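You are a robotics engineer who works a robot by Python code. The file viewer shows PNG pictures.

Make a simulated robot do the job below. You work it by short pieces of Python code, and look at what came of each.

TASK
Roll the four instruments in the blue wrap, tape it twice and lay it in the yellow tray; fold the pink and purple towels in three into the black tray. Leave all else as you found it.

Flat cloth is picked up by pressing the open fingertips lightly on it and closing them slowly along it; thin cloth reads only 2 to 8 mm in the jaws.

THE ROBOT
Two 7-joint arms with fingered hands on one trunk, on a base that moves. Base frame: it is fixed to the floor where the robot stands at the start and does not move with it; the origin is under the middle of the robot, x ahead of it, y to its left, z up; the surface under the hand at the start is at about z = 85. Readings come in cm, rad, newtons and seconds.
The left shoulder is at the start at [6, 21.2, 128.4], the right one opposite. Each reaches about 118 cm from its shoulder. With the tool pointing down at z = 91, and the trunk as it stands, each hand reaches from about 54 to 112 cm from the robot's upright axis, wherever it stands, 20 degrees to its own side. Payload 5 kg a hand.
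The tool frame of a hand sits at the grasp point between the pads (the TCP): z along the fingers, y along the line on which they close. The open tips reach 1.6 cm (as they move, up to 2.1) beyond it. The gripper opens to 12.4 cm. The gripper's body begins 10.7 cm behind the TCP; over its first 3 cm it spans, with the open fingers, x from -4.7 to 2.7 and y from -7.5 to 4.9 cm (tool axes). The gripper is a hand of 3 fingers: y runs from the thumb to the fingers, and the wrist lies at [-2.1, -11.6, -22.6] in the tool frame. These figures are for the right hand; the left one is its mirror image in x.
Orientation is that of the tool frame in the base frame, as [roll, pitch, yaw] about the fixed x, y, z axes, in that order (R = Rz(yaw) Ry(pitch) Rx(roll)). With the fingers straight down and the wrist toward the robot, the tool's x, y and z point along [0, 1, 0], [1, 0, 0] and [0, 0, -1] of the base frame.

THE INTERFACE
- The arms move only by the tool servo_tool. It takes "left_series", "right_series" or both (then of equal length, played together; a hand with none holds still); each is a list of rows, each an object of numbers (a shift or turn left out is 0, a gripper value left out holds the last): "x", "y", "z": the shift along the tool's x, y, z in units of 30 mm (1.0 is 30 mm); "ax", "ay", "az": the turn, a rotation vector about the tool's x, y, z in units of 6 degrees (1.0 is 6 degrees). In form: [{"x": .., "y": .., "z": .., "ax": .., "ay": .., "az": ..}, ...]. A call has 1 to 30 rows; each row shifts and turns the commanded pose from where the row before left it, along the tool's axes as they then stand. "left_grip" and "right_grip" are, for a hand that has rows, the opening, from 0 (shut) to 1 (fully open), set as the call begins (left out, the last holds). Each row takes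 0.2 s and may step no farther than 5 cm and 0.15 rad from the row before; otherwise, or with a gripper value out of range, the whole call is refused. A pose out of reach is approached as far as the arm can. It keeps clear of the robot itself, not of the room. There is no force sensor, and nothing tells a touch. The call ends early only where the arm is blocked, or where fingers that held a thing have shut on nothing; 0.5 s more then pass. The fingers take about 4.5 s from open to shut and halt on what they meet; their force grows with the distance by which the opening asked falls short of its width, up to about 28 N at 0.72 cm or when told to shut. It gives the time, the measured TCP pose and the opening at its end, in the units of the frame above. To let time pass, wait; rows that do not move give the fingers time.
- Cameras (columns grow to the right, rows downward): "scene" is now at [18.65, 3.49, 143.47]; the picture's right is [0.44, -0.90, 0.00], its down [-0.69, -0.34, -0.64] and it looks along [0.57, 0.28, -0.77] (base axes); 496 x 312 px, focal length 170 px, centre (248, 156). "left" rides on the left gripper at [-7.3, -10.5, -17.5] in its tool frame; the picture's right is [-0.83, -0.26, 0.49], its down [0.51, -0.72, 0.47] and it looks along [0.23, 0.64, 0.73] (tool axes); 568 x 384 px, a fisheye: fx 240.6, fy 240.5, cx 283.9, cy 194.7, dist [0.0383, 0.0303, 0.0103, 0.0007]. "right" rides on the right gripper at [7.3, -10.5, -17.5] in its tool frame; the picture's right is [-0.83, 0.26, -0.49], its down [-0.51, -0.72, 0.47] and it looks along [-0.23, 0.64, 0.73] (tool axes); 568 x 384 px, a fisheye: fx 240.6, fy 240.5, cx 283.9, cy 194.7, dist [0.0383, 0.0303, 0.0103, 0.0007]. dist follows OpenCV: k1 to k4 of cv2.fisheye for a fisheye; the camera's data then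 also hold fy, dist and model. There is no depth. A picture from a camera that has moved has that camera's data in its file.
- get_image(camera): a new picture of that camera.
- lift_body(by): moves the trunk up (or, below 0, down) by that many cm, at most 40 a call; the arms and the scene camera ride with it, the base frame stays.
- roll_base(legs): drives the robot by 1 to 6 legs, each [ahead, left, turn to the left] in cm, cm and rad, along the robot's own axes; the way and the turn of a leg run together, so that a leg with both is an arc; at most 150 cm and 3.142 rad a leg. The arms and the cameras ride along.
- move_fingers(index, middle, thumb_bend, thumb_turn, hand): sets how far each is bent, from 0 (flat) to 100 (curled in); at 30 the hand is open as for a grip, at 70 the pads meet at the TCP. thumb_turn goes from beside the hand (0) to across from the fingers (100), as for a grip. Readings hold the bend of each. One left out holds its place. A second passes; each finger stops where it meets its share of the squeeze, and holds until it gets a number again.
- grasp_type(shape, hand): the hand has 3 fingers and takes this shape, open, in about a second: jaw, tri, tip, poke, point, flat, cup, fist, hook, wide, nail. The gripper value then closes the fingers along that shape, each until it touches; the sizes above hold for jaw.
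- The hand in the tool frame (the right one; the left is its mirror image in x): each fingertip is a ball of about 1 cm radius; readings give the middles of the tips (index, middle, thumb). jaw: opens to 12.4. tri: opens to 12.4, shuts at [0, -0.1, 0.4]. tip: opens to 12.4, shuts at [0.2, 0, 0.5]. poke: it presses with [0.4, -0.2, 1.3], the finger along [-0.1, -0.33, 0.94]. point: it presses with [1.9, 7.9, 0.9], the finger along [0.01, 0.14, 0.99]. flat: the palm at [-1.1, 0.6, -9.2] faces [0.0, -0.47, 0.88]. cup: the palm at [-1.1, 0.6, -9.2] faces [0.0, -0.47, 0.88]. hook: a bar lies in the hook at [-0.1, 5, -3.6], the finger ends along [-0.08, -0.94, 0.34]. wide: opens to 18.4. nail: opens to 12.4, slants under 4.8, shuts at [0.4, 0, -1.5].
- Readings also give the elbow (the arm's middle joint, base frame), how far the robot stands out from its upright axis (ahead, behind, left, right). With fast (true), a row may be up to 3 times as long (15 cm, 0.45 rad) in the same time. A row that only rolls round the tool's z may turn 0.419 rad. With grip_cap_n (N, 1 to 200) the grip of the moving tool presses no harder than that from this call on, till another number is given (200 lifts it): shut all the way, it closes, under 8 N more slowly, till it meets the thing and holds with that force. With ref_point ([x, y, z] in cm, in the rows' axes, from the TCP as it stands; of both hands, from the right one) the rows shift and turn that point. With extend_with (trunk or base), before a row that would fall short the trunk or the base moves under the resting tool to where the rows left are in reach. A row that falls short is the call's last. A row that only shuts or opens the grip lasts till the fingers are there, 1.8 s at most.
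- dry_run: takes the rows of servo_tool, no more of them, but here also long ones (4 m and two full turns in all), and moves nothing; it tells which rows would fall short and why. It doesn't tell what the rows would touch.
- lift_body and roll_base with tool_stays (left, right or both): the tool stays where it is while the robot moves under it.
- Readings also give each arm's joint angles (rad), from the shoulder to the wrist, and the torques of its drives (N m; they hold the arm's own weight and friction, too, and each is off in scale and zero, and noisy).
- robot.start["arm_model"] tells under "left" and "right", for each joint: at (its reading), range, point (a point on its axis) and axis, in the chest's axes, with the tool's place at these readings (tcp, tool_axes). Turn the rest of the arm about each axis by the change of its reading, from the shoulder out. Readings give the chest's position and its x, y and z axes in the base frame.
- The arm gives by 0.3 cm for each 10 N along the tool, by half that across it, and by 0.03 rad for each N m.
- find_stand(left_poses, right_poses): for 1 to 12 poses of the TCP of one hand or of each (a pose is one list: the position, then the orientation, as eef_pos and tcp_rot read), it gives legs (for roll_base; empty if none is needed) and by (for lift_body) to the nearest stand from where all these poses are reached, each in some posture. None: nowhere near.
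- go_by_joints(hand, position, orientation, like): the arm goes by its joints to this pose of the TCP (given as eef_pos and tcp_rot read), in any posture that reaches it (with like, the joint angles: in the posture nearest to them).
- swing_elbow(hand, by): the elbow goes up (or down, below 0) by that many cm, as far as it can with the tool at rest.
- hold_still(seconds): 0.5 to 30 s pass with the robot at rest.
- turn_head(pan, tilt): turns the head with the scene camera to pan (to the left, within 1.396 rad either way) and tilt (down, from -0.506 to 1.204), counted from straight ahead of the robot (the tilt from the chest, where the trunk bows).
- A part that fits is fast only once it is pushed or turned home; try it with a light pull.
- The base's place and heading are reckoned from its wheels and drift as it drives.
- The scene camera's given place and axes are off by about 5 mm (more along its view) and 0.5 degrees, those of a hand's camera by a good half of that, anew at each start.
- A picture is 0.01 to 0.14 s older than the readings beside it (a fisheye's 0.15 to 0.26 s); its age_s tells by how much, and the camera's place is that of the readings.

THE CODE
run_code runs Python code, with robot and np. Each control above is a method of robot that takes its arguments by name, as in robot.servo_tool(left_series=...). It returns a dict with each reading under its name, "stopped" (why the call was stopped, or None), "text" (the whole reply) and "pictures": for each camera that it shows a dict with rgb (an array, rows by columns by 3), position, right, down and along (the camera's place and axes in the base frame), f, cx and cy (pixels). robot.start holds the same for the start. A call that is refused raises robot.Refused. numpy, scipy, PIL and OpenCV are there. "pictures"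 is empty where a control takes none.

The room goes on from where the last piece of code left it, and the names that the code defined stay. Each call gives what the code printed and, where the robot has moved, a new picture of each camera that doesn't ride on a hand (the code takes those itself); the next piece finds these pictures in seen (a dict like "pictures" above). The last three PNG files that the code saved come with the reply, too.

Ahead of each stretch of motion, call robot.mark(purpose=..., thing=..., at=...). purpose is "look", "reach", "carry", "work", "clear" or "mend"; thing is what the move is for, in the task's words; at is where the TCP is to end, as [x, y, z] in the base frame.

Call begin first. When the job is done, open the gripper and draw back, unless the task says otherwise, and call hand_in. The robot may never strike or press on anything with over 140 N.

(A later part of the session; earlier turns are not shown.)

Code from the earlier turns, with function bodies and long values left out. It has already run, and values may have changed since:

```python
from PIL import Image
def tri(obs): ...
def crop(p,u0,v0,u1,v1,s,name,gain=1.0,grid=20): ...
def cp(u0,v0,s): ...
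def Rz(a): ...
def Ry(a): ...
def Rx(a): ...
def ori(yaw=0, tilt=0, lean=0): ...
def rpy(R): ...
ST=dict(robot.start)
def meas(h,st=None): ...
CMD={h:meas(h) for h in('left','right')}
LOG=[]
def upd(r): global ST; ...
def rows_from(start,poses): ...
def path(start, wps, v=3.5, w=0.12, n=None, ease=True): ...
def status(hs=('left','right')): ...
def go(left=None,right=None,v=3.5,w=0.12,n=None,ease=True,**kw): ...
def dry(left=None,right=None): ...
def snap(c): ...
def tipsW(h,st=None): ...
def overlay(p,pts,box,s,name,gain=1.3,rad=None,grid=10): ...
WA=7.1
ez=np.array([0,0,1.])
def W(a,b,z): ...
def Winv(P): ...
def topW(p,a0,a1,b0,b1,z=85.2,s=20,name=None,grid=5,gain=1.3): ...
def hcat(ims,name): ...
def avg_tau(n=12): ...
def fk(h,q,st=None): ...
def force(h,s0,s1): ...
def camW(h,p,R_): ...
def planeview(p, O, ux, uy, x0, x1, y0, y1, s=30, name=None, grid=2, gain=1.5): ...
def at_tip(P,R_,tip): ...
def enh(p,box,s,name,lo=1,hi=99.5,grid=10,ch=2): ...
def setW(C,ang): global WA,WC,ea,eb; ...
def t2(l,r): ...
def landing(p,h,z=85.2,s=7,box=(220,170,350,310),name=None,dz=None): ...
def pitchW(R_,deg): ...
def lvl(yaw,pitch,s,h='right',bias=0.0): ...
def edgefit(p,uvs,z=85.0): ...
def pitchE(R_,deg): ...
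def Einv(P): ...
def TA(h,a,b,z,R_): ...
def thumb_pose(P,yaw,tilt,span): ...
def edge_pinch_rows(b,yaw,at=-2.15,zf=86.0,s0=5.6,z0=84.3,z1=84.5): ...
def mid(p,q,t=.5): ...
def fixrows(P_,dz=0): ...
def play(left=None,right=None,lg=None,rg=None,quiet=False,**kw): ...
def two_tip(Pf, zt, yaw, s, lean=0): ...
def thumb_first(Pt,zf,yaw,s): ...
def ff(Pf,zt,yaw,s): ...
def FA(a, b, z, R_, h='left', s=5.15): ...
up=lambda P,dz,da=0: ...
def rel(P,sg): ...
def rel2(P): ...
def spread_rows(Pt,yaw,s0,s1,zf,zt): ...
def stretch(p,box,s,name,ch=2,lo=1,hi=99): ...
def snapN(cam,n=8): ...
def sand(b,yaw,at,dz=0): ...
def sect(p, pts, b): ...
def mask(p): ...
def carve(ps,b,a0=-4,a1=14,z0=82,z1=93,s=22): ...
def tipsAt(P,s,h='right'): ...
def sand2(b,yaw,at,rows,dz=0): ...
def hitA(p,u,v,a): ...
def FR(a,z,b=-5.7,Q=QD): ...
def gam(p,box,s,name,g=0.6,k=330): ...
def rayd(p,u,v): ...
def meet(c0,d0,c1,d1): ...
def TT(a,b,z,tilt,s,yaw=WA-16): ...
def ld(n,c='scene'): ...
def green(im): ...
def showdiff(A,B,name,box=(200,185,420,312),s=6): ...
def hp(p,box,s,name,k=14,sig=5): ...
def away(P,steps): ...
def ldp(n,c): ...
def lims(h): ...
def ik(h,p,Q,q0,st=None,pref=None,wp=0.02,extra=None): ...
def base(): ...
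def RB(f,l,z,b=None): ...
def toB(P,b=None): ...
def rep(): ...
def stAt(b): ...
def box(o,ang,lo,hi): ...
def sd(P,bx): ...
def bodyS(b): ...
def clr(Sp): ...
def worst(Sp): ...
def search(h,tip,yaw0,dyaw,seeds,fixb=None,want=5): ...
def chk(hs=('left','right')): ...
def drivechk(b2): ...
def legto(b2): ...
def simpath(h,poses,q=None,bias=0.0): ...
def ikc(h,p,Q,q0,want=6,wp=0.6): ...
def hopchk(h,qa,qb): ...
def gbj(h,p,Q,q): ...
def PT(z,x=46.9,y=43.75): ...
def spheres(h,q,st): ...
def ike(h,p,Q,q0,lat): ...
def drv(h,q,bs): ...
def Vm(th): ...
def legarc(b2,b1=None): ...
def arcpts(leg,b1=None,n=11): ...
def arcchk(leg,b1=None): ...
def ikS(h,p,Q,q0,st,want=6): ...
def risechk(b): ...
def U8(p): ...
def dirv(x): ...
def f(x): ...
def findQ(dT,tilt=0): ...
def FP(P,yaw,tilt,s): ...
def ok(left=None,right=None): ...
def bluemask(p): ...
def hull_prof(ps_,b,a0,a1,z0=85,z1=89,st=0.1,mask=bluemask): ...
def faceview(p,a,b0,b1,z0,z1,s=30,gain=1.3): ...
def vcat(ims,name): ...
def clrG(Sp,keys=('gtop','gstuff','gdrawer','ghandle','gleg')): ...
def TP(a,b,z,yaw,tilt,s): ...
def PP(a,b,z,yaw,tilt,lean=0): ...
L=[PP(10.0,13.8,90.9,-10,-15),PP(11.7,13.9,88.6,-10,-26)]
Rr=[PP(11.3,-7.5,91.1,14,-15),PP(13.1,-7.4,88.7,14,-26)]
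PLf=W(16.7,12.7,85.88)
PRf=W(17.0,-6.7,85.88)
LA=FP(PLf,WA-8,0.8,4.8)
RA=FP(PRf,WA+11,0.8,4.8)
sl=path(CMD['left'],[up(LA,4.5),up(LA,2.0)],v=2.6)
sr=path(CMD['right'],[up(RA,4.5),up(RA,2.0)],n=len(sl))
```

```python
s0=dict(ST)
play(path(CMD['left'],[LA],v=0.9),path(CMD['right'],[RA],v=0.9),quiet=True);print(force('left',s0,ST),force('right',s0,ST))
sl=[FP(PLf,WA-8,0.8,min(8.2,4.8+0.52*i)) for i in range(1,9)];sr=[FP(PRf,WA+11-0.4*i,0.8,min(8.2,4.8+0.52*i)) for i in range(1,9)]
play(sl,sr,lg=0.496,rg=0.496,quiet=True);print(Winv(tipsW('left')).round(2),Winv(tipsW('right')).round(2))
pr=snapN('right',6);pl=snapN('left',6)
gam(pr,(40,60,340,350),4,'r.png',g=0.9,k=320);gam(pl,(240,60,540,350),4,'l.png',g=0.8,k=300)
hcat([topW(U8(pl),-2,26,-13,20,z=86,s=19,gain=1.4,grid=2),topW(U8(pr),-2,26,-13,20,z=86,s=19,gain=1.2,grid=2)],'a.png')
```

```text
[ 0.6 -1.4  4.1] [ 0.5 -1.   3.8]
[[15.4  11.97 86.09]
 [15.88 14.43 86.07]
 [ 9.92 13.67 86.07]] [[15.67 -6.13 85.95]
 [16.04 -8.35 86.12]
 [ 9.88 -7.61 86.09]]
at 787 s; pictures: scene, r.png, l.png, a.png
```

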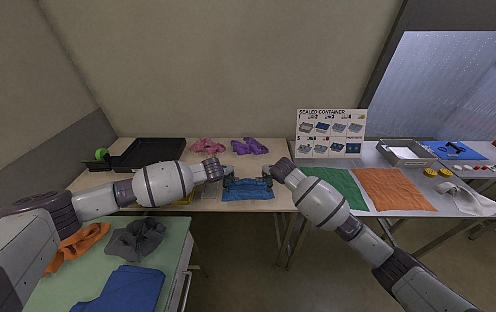

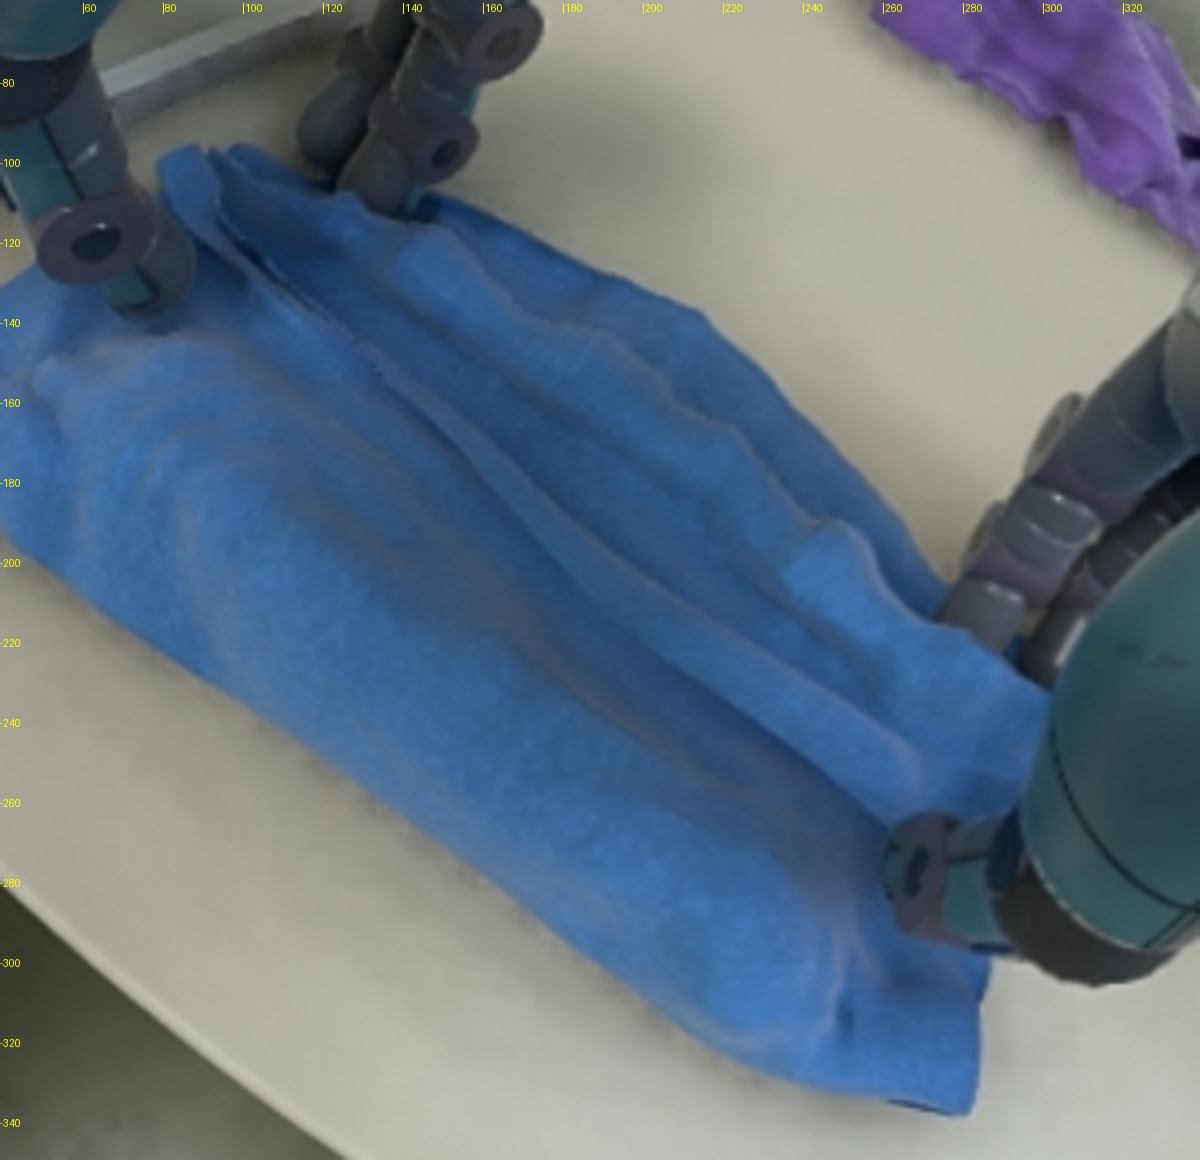

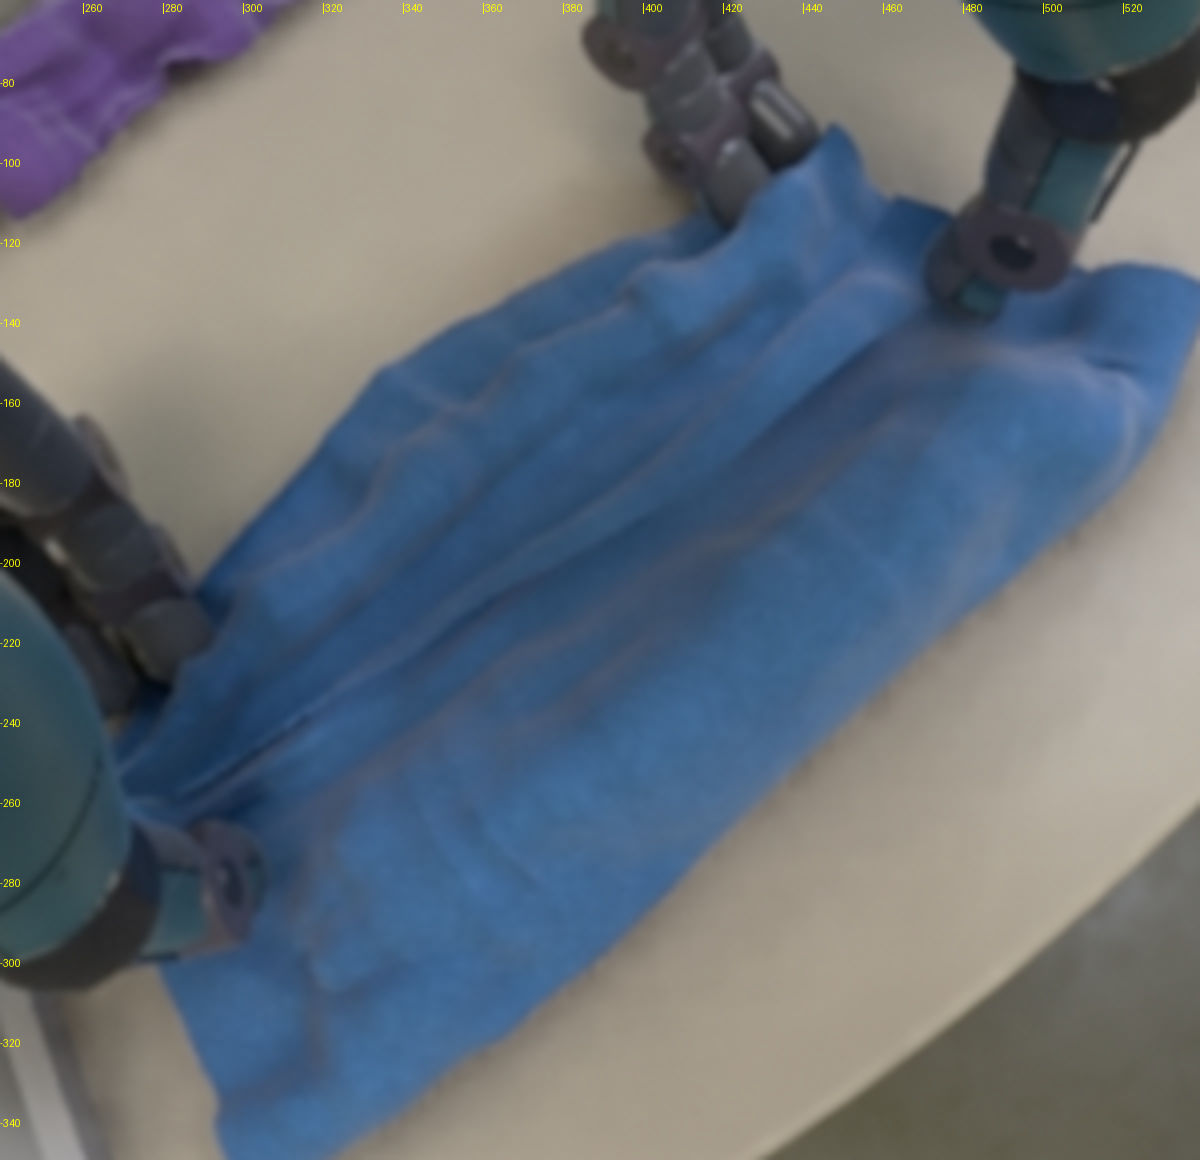

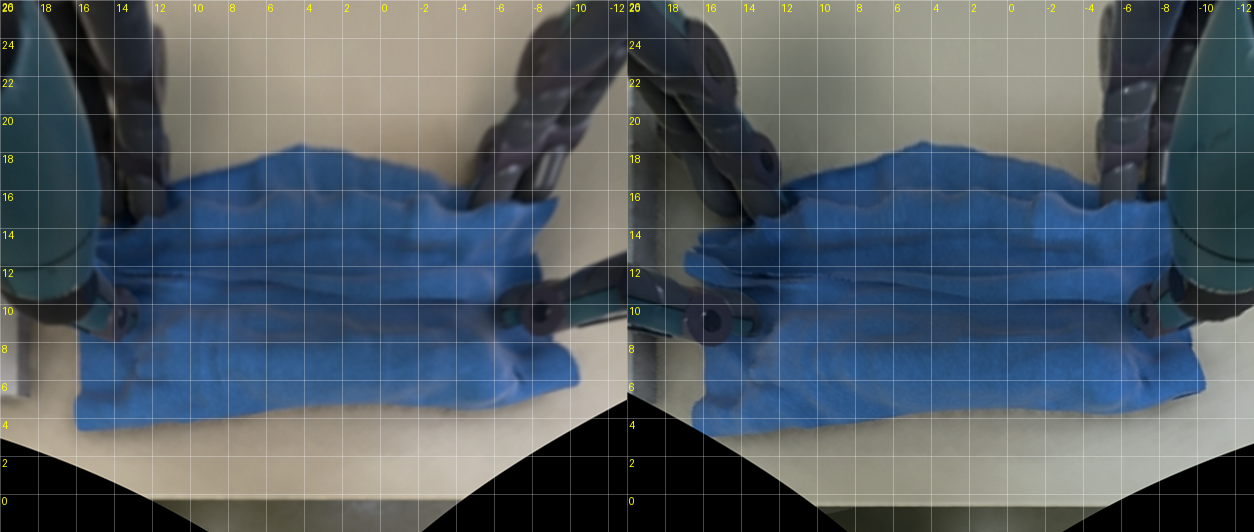

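```python
print(ST['left_gripper_width'],ST['right_gripper_width'],ST['left_bend'],ST['right_bend'],ST['left_fingertips'],ST['right_fingertips'],force('left',s0,ST),force('right',s0,ST))
print(ST['text'][:1500])
```

```text
4.07 4.19 [60.0, 59.0, 56.0, 100.0] [58.0, 58.0, 55.0, 100.0] [[-0.93, 2.65, 0.43], [1.58, 2.79, 0.45], [0.01, -3.01, 0.37]] [[0.73, 2.8, 0.57], [-1.52, 2.87, 0.4], [0.05, -3.14, 0.34]] [ 0.6 -0.4  5.7] [1.2 1.  2.4]
time: 787.3
left_eef_pos: [62.33, 8.84, 86.48]
left_tcp_rot: [3.128, 0.0, 1.566]
left_gripper_width: 4.07
left_shape: jaw
left_bend: [60.0, 59.0, 56.0, 100.0]
left_fingertips: [[-0.93, 2.65, 0.43], [1.58, 2.79, 0.45], [0.01, -3.01, 0.37]]
left_joint angles: [1.112, 0.717, -1.426, 1.752, 0.517, -1.042, 1.096]
left_joint torques: [32.03, 7.91, 15.09, 5.24, -0.45, 0.22, 0.08]
left_elbow: [20.89, 42.9, 117.3]
right_eef_pos: [65.13, -11.45, 86.48]
right_tcp_rot: [3.126, 0.0, 1.839]
right_gripper_width: 4.19
right_shape: jaw
right_bend: [58.0, 58.0, 55.0, 100.0]
right_fingertips: [[0.73, 2.8, 0.57], [-1.52, 2.87, 0.4], [0.05, -3.14, 0.34]]
right_joint angles: [0.632, 0.499, -0.737, 1.758, 0.325, -1.26, 0.646]
right_joint torques: [33.37, 4.64, 12.04, 15.38, -0.72, 0.39, -0.02]
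right_elbow: [25.3, -49.29, 101.59]
left joints allow a turn about the tool's z of: [3.665, -2.269]
right joints allow a turn about the tool's z of: [1.396, -3.665]
trunk travel left (down, up): [-56.3, 0.0]
robot x, y, heading: [-4.69, -11.42, 0.141]
stands out: [77.0, 26.0, 58.0, 51.0]
chest position: [-6.06, -11.46, 138.09]
chest axes: [[0.9827, 0.1426, -0.1184], [-0.1436, 0.9896, 0.0001], [0.1171, 0.0169, 0.993]]
head pan, tilt: [0.0, 0.7]
at 787 s; pictures: none, as the robot has not moved
```

```python
play([up(CMD['left'],0.12)]*6,[up(CMD['right'],0.12)]*6,quiet=True)
print(ST['time'],ST['left_gripper_width'],ST['right_gripper_width'],Winv(tipsW('left')).round(2),Winv(tipsW('right')).round(2),force('left',s0,ST),force('right',s0,ST))
pr=snapN('right',6);pl=snapN('left',6)
gam(pr,(40,60,340,350),4,'r.png',g=0.9,k=320);gam(pl,(240,60,540,350),4,'l.png',g=0.8,k=300)
hcat([topW(U8(pl),-2,26,-13,20,z=86,s=19,gain=1.4,grid=2),topW(U8(pr),-2,26,-13,20,z=86,s=19,gain=1.2,grid=2)],'a.png')
```

```text
788.8 3.58 3.9 [[15.18 12.22 86.03]
 [15.55 14.53 86.  ]
 [ 9.79 13.8  86.09]] [[15.5  -6.1  86.05]
 [15.86 -8.31 86.03]
 [ 9.85 -7.59 86.12]] [ 0.  -0.   3.4] [1.3 0.5 0.5]
at 789 s; pictures: scene, r.png, l.png, a.png
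```

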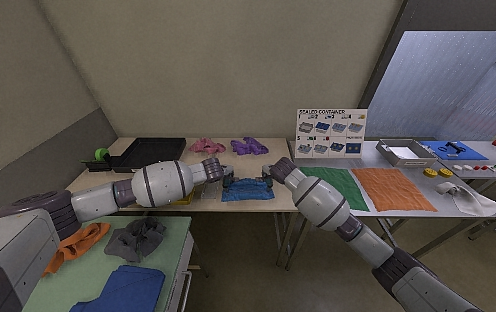

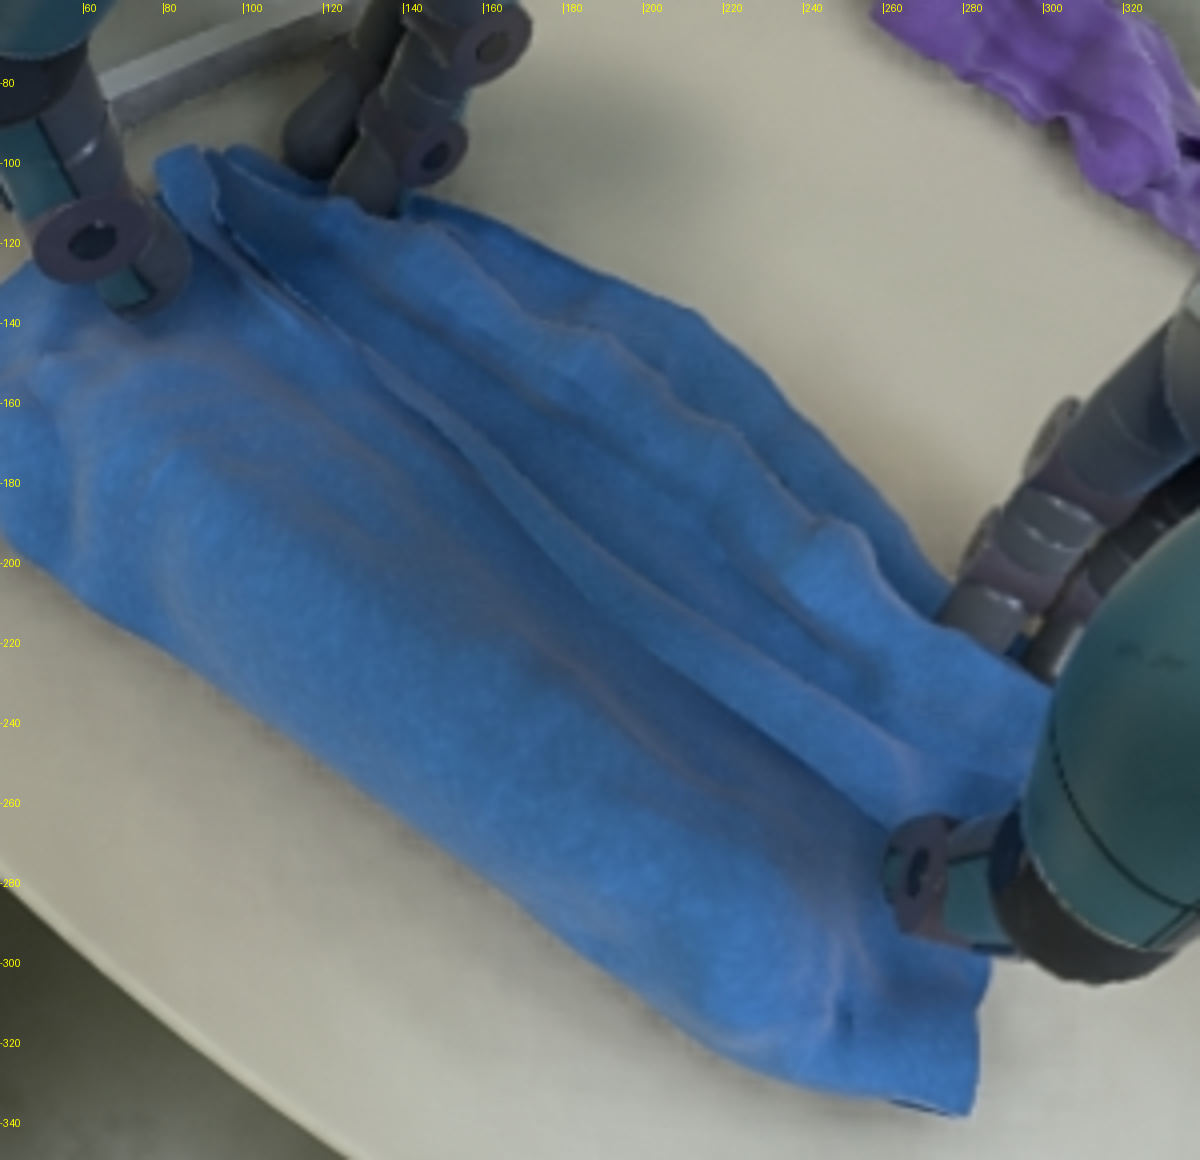

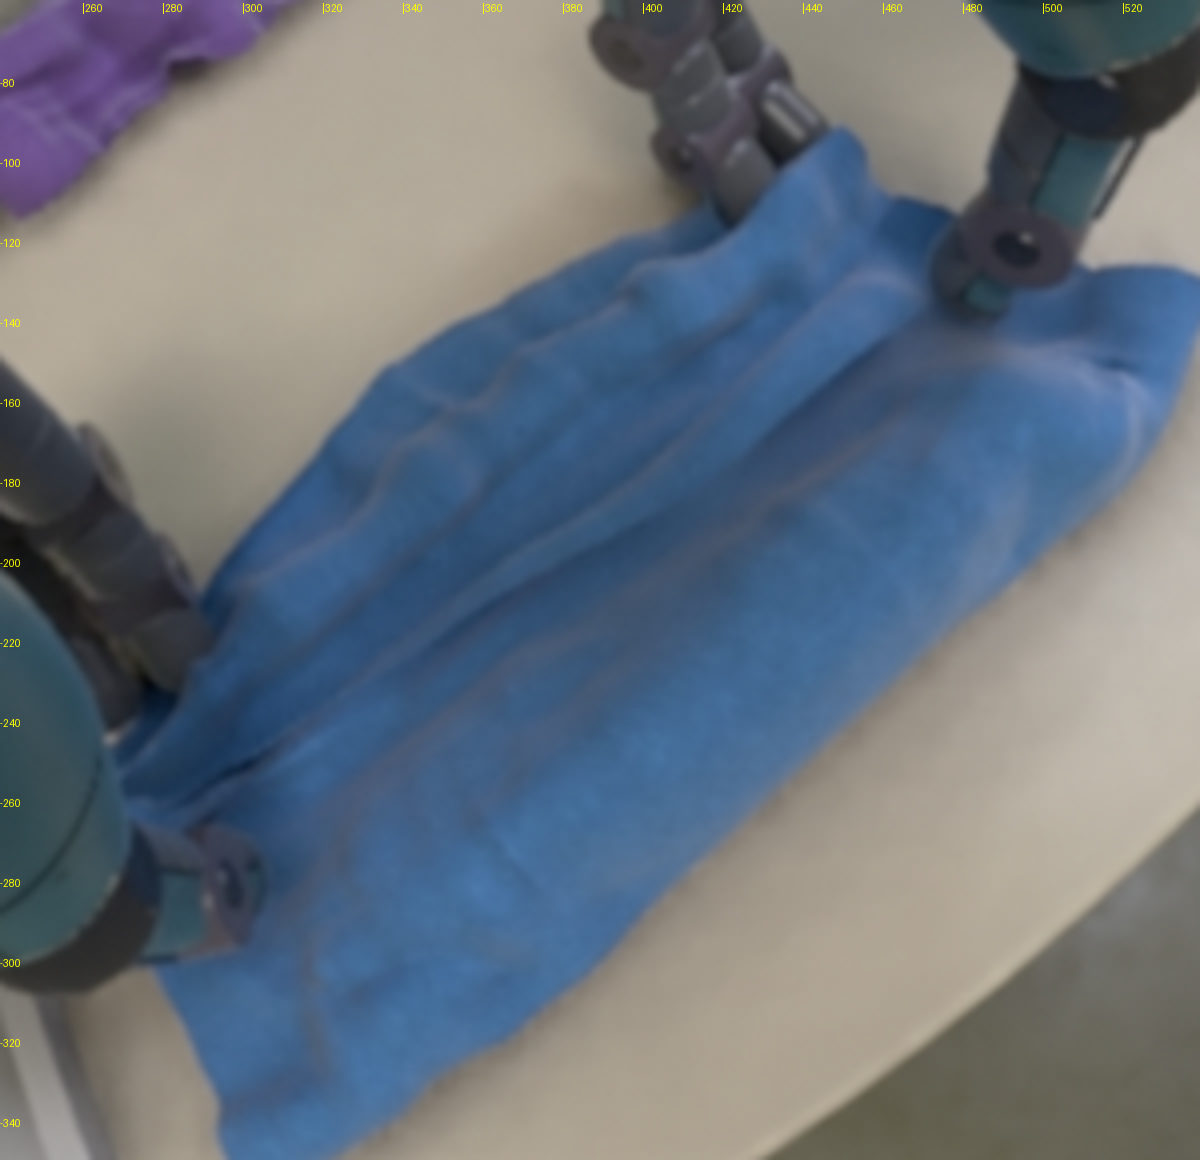

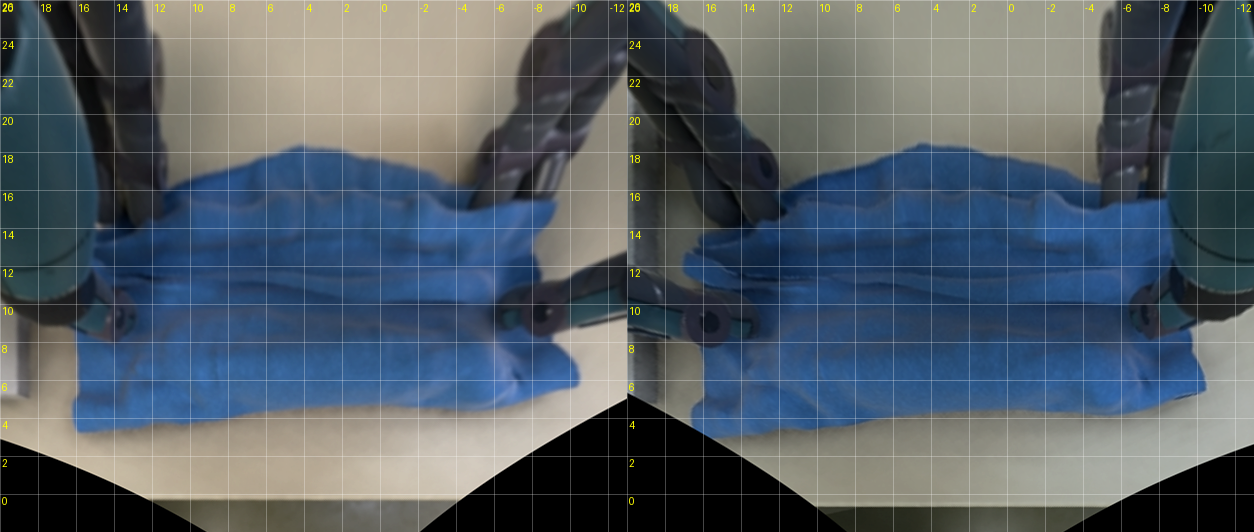

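```python
for k in range(2):
    play([up(CMD['left'],0,0.12*i) for i in(1,2,3)],[up(CMD['right'],0,0.12*i) for i in(1,2,3)],lg=0.45,rg=0.45,grip_cap_n=60,quiet=True) if k==0 else play([CMD['left']]*3,[CMD['right']]*3,quiet=True)
    print(ST['time'],ST['left_gripper_width'],ST['right_gripper_width'],Winv(tipsW('left'))[:,0].round(2),Winv(tipsW('right'))[:,0].round(2))
pr=snapN('right',6);pl=snapN('left',6)
gam(pr,(40,60,340,350),4,'r.png',g=0.9,k=320);gam(pl,(240,60,540,350),4,'l.png',g=0.8,k=300)
hcat([topW(U8(pl),-2,26,-13,20,z=86,s=19,gain=1.4,grid=2),topW(U8(pr),-2,26,-13,20,z=86,s=19,gain=1.2,grid=2)],'a.png')
```

```text
789.9 5.53 5.66 [16.72 17.14  9.26] [16.84 17.26  9.33]
790.9 5.63 5.67 [16.68 17.1   9.22] [16.8  17.22  9.29]
at 791 s; pictures: scene, r.png, l.png, a.png
```

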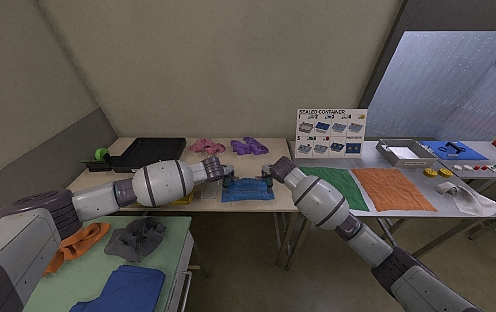

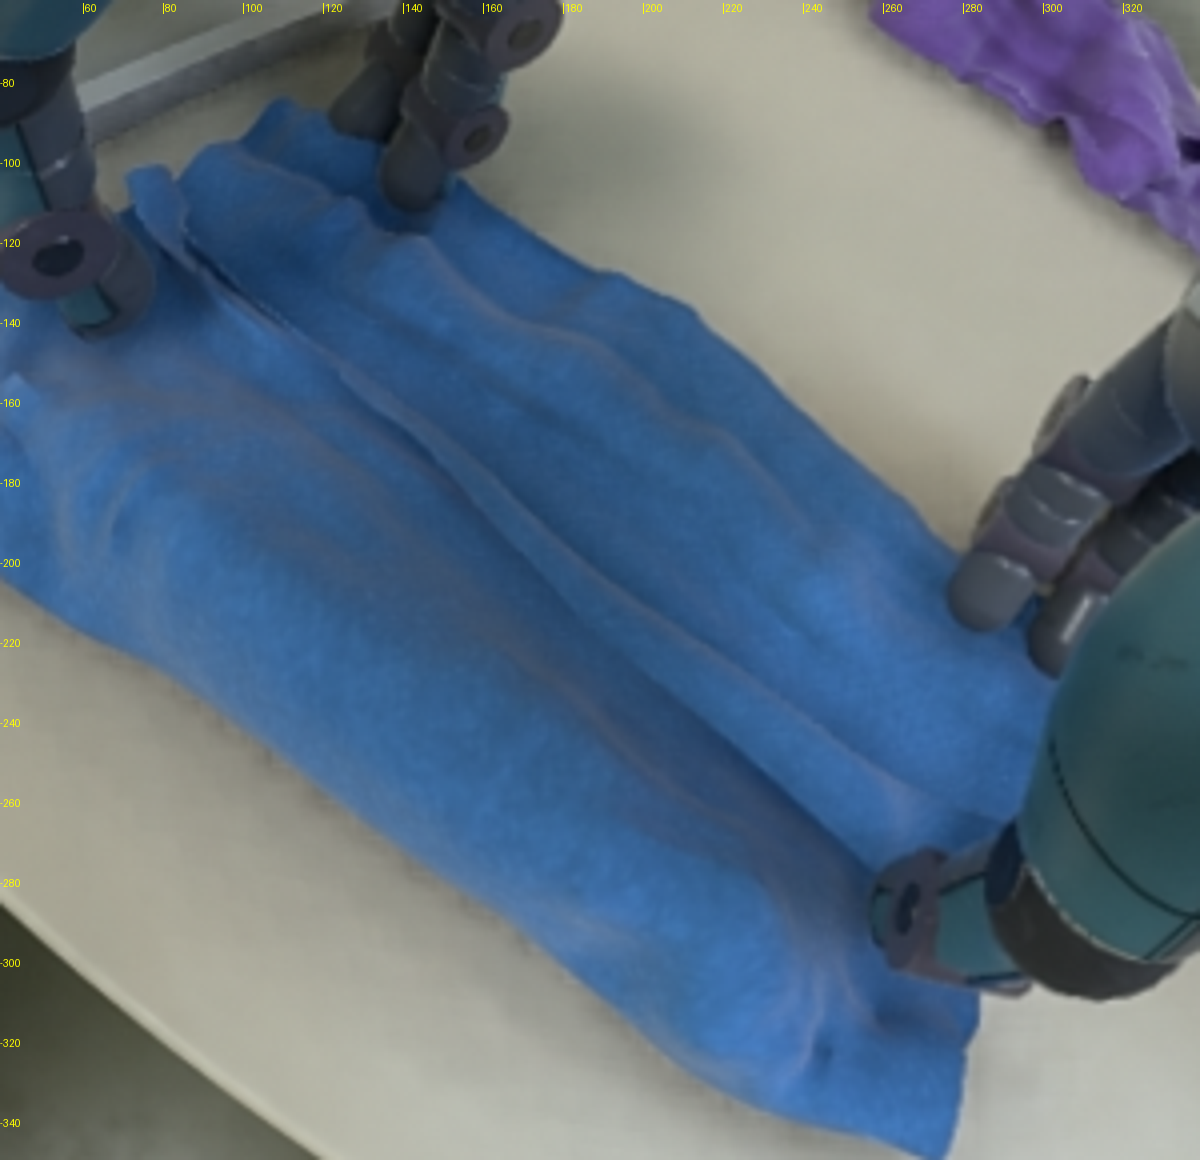

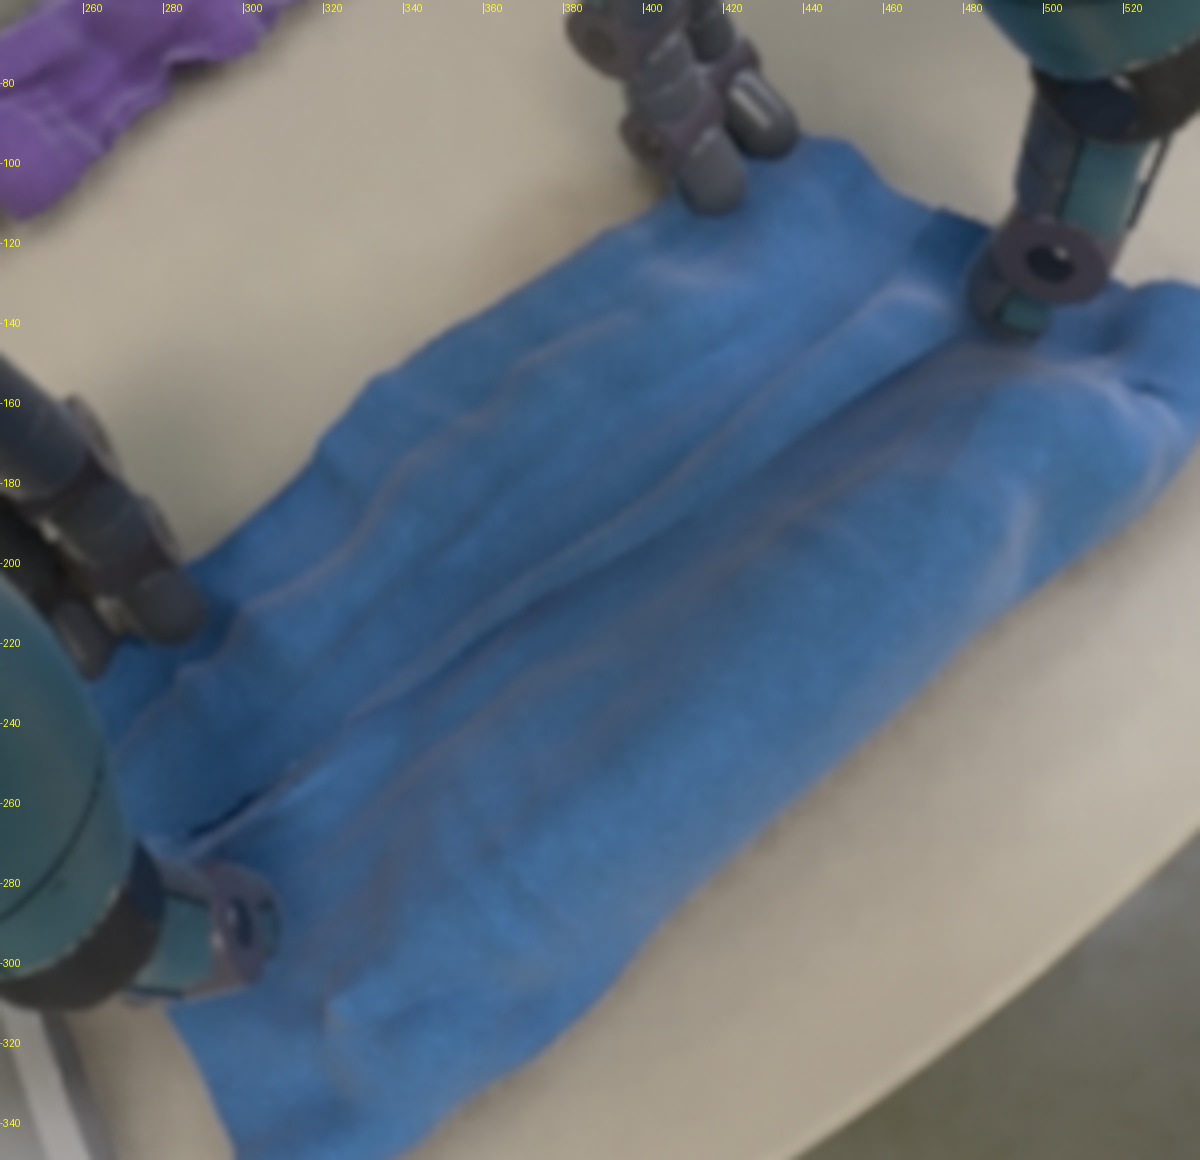

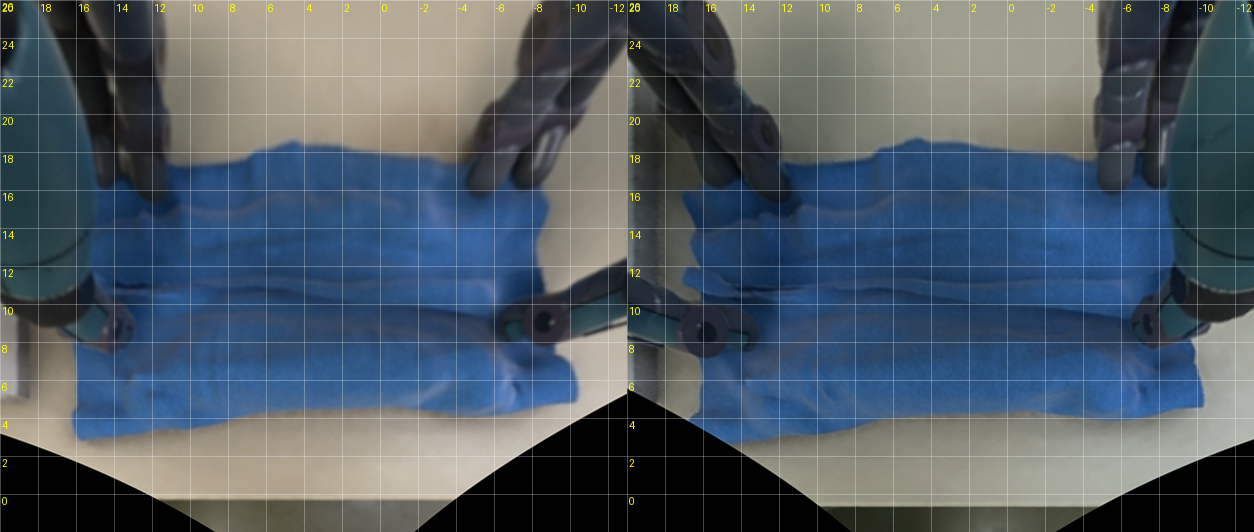

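```python
L0_,R0_=CMD['left'],CMD['right']
yl_,yr_=L0_[1][:,1]*[1,1,0],R0_[1][:,1]*[1,1,0]
sl=[(L0_[0]+yl_*min(1.5,0.27*i)-0.05*ez,L0_[1]) for i in range(1,9)];sr=[(R0_[0]+yr_*min(1.5,0.27*i)-0.08*ez,R0_[1]) for i in range(1,9)]
play(sl,sr,lg=0.695,rg=0.695,quiet=True)
print(ST['time'],ST['left_gripper_width'],ST['right_gripper_width'],Winv(tipsW('left')).round(2),Winv(tipsW('right')).round(2),force('left',s0,ST),force('right',s0,ST))
pr=snapN('right',6);pl=snapN('left',6)
gam(pr,(40,60,340,370),4,'r.png',g=0.9,k=320);gam(pl,(240,60,540,370),4,'l.png',g=0.8,k=300)
hcat([topW(U8(pl),-2,26,-13,20,z=86,s=19,gain=1.4,grid=2),topW(U8(pr),-2,26,-13,20,z=86,s=19,gain=1.2,grid=2)],'a.png')
```

```text
792.6 8.42 8.42 [[19.76 11.56 86.04]
 [20.06 13.99 86.09]
 [ 9.63 13.83 85.95]] [[19.99 -5.5  85.98]
 [20.27 -7.85 86.04]
 [ 9.53 -7.76 86.05]] [-0.6 -0.3  3.1] [1.  0.5 0. ]
at 793 s; pictures: scene, r.png, l.png, a.png
```

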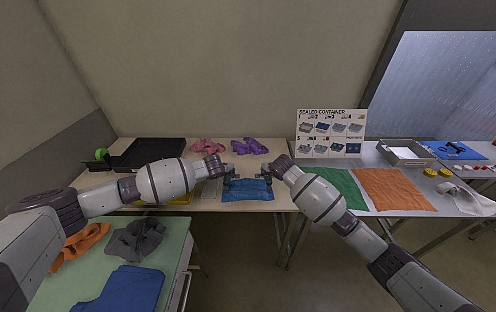

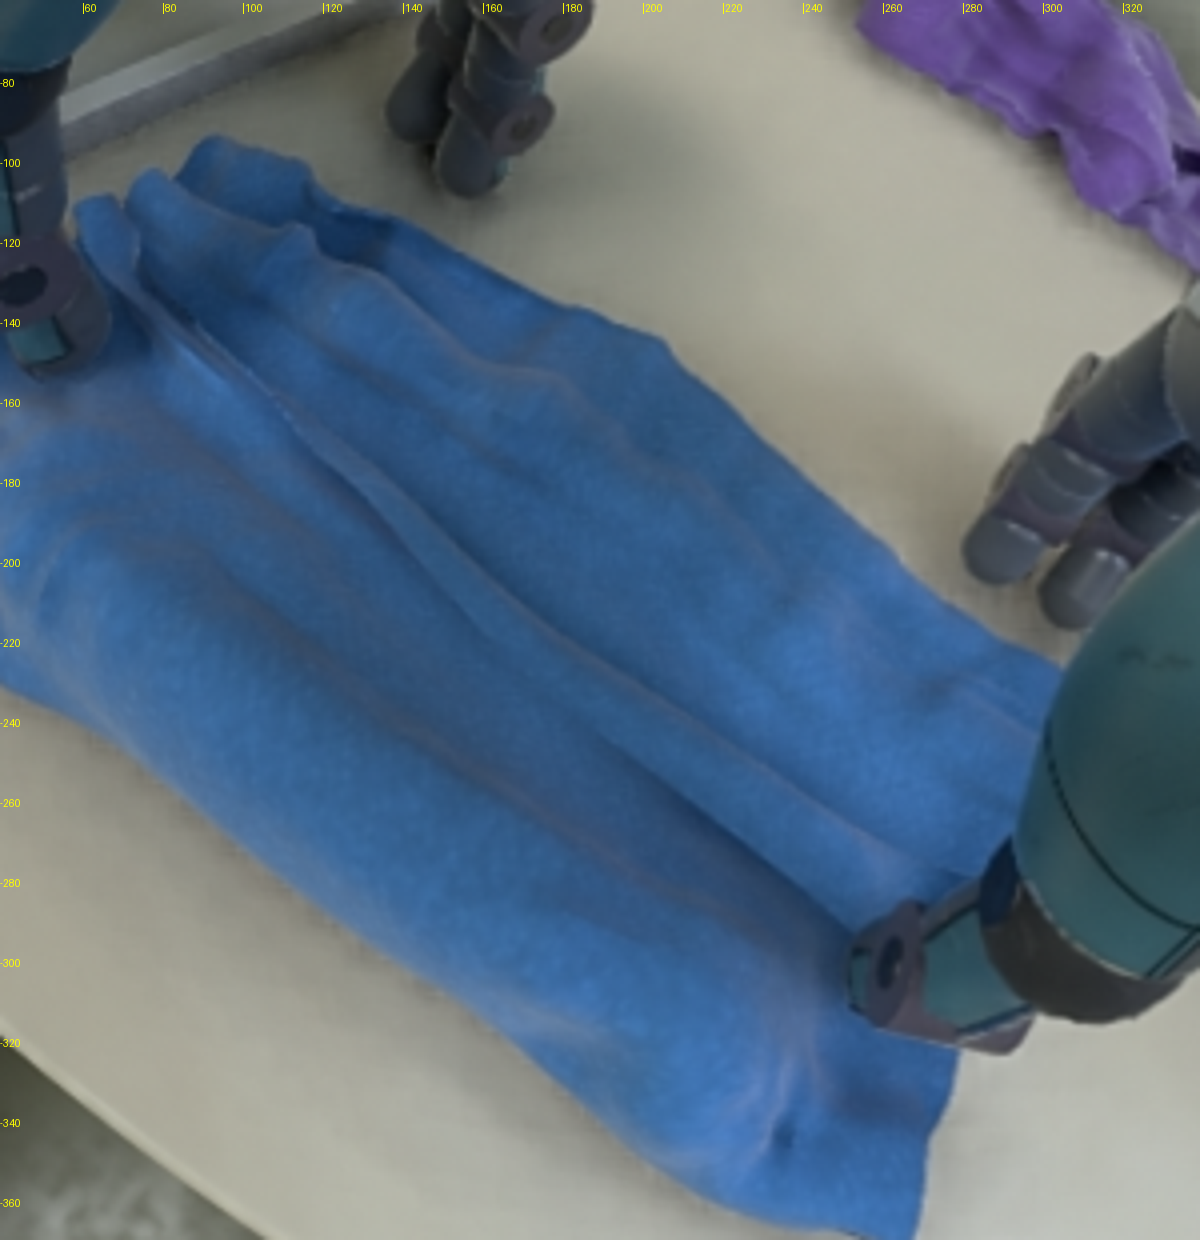

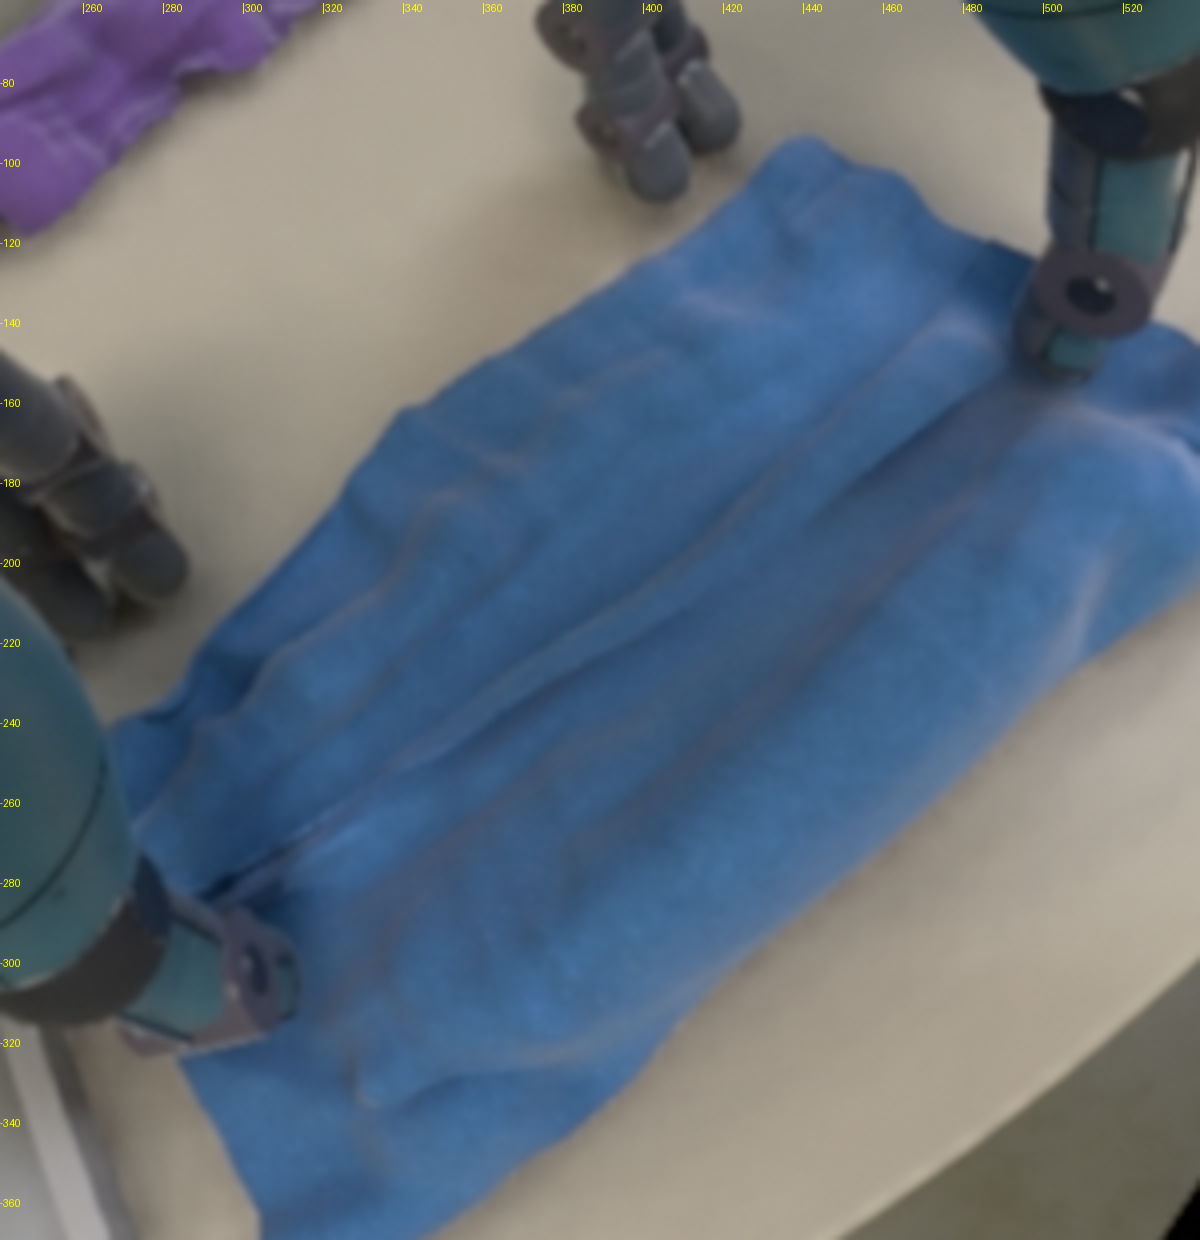

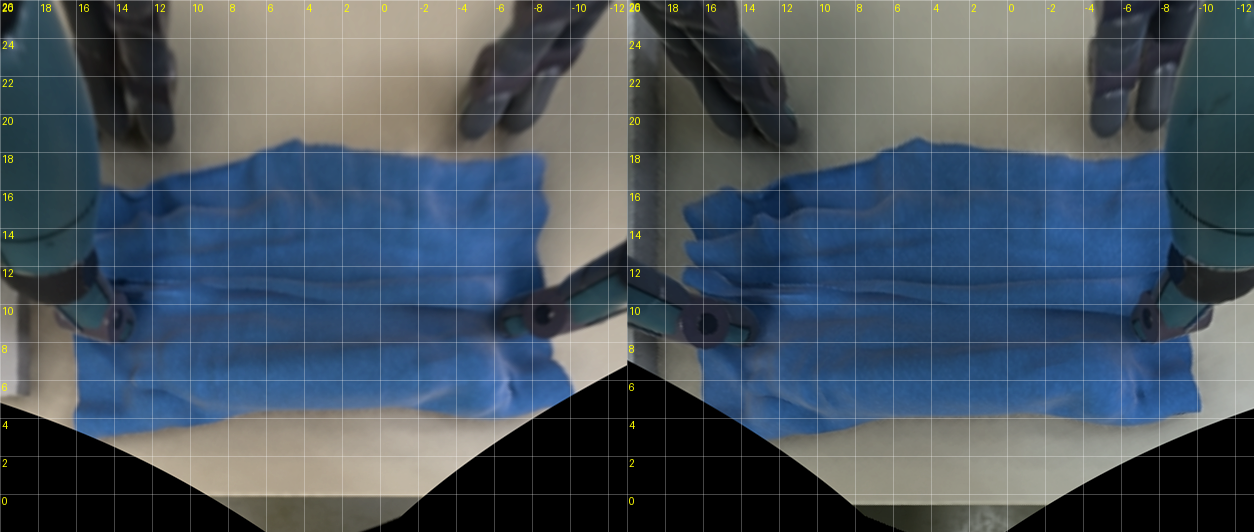

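```python
for l in LOG[-8:]:
    print(l['time'],l['stopped'],l['left_gripper_width'],l['right_gripper_width'],l['left_bend'],l['right_bend'],Winv(tipsW('left',l))[:,[0,2]].round(2).tolist())
```

```text
782.2 None 2.47 2.61 [62.0, 62.0, 62.0, 100.0] [62.0, 62.0, 61.0, 100.0] [[15.76, 95.82], [16.87, 95.79], [11.95, 96.0]]
784.1 None 2.68 2.76 [61.0, 61.0, 61.0, 100.0] [62.0, 61.0, 61.0, 100.0] [[16.69, 87.81], [17.1, 87.79], [12.17, 87.9]]
785.2 None 2.72 2.78 [61.0, 61.0, 61.0, 100.0] [62.0, 61.0, 61.0, 100.0] [[16.62, 86.09], [17.03, 86.07], [12.11, 86.18]]
787.3 None 4.07 4.19 [60.0, 59.0, 56.0, 100.0] [58.0, 58.0, 55.0, 100.0] [[15.4, 86.09], [15.88, 86.07], [9.92, 86.07]]
788.8 None 3.58 3.9 [61.0, 60.0, 56.0, 100.0] [59.0, 59.0, 56.0, 100.0] [[15.18, 86.03], [15.55, 86.0], [9.79, 86.09]]
789.9 None 5.53 5.66 [52.0, 52.0, 52.0, 100.0] [52.0, 52.0, 51.0, 100.0] [[16.72, 86.1], [17.14, 86.15], [9.26, 86.04]]
790.9 None 5.63 5.67 [52.0, 52.0, 52.0, 100.0] [52.0, 52.0, 52.0, 100.0] [[16.68, 86.07], [17.1, 86.13], [9.22, 86.02]]
792.6 None 8.42 8.42 [42.0, 42.0, 43.0, 99.0] [42.0, 42.0, 43.0, 99.0] [[19.76, 86.04], [20.06, 86.09], [9.63, 85.95]]
at 793 s; pictures: none, as the robot has not moved
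```

```python
import inspect
S=snapN('scene',8);L=snapN('left',8);R_=snapN('right',8)
Image.fromarray(U8(S)['rgb']).resize((1488,936),Image.BICUBIC).save('s.png')
a=Image.fromarray(np.clip(L['rgb']*1.5,0,255).astype(np.uint8)).resize((1136,768),Image.BICUBIC);a.save('l.png')
b=Image.fromarray(np.clip(R_['rgb']*1.5,0,255).astype(np.uint8)).resize((1136,768),Image.BICUBIC);b.save('r.png')
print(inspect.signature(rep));rep()
print(robot.start['text'][:3000] if 'text' in robot.start else robot.start.keys())
```

```text
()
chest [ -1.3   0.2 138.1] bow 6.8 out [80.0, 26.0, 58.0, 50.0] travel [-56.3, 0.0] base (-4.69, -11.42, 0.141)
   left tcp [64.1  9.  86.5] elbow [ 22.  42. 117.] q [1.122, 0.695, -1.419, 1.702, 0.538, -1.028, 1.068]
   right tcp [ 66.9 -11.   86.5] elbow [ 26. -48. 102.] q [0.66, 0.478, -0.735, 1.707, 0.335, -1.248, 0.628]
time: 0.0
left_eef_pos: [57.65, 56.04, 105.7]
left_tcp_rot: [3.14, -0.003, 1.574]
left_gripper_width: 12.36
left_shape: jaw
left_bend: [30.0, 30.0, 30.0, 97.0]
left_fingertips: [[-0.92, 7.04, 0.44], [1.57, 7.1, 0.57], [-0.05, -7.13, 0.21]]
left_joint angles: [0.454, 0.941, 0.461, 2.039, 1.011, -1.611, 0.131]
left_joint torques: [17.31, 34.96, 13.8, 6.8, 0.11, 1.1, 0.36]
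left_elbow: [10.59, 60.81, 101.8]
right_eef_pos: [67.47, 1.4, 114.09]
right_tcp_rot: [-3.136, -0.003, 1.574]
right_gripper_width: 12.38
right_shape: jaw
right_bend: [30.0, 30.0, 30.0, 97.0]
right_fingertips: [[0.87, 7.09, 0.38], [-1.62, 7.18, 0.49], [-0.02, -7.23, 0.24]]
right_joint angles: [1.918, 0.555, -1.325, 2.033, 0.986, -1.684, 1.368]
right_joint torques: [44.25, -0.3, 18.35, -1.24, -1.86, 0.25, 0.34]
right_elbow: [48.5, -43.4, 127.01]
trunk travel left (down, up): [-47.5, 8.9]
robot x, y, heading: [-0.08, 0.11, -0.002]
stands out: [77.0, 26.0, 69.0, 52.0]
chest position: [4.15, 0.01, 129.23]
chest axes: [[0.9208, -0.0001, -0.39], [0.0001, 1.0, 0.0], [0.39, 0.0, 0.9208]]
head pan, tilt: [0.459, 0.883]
at 793 s; pictures: s.png, l.png, r.png
```

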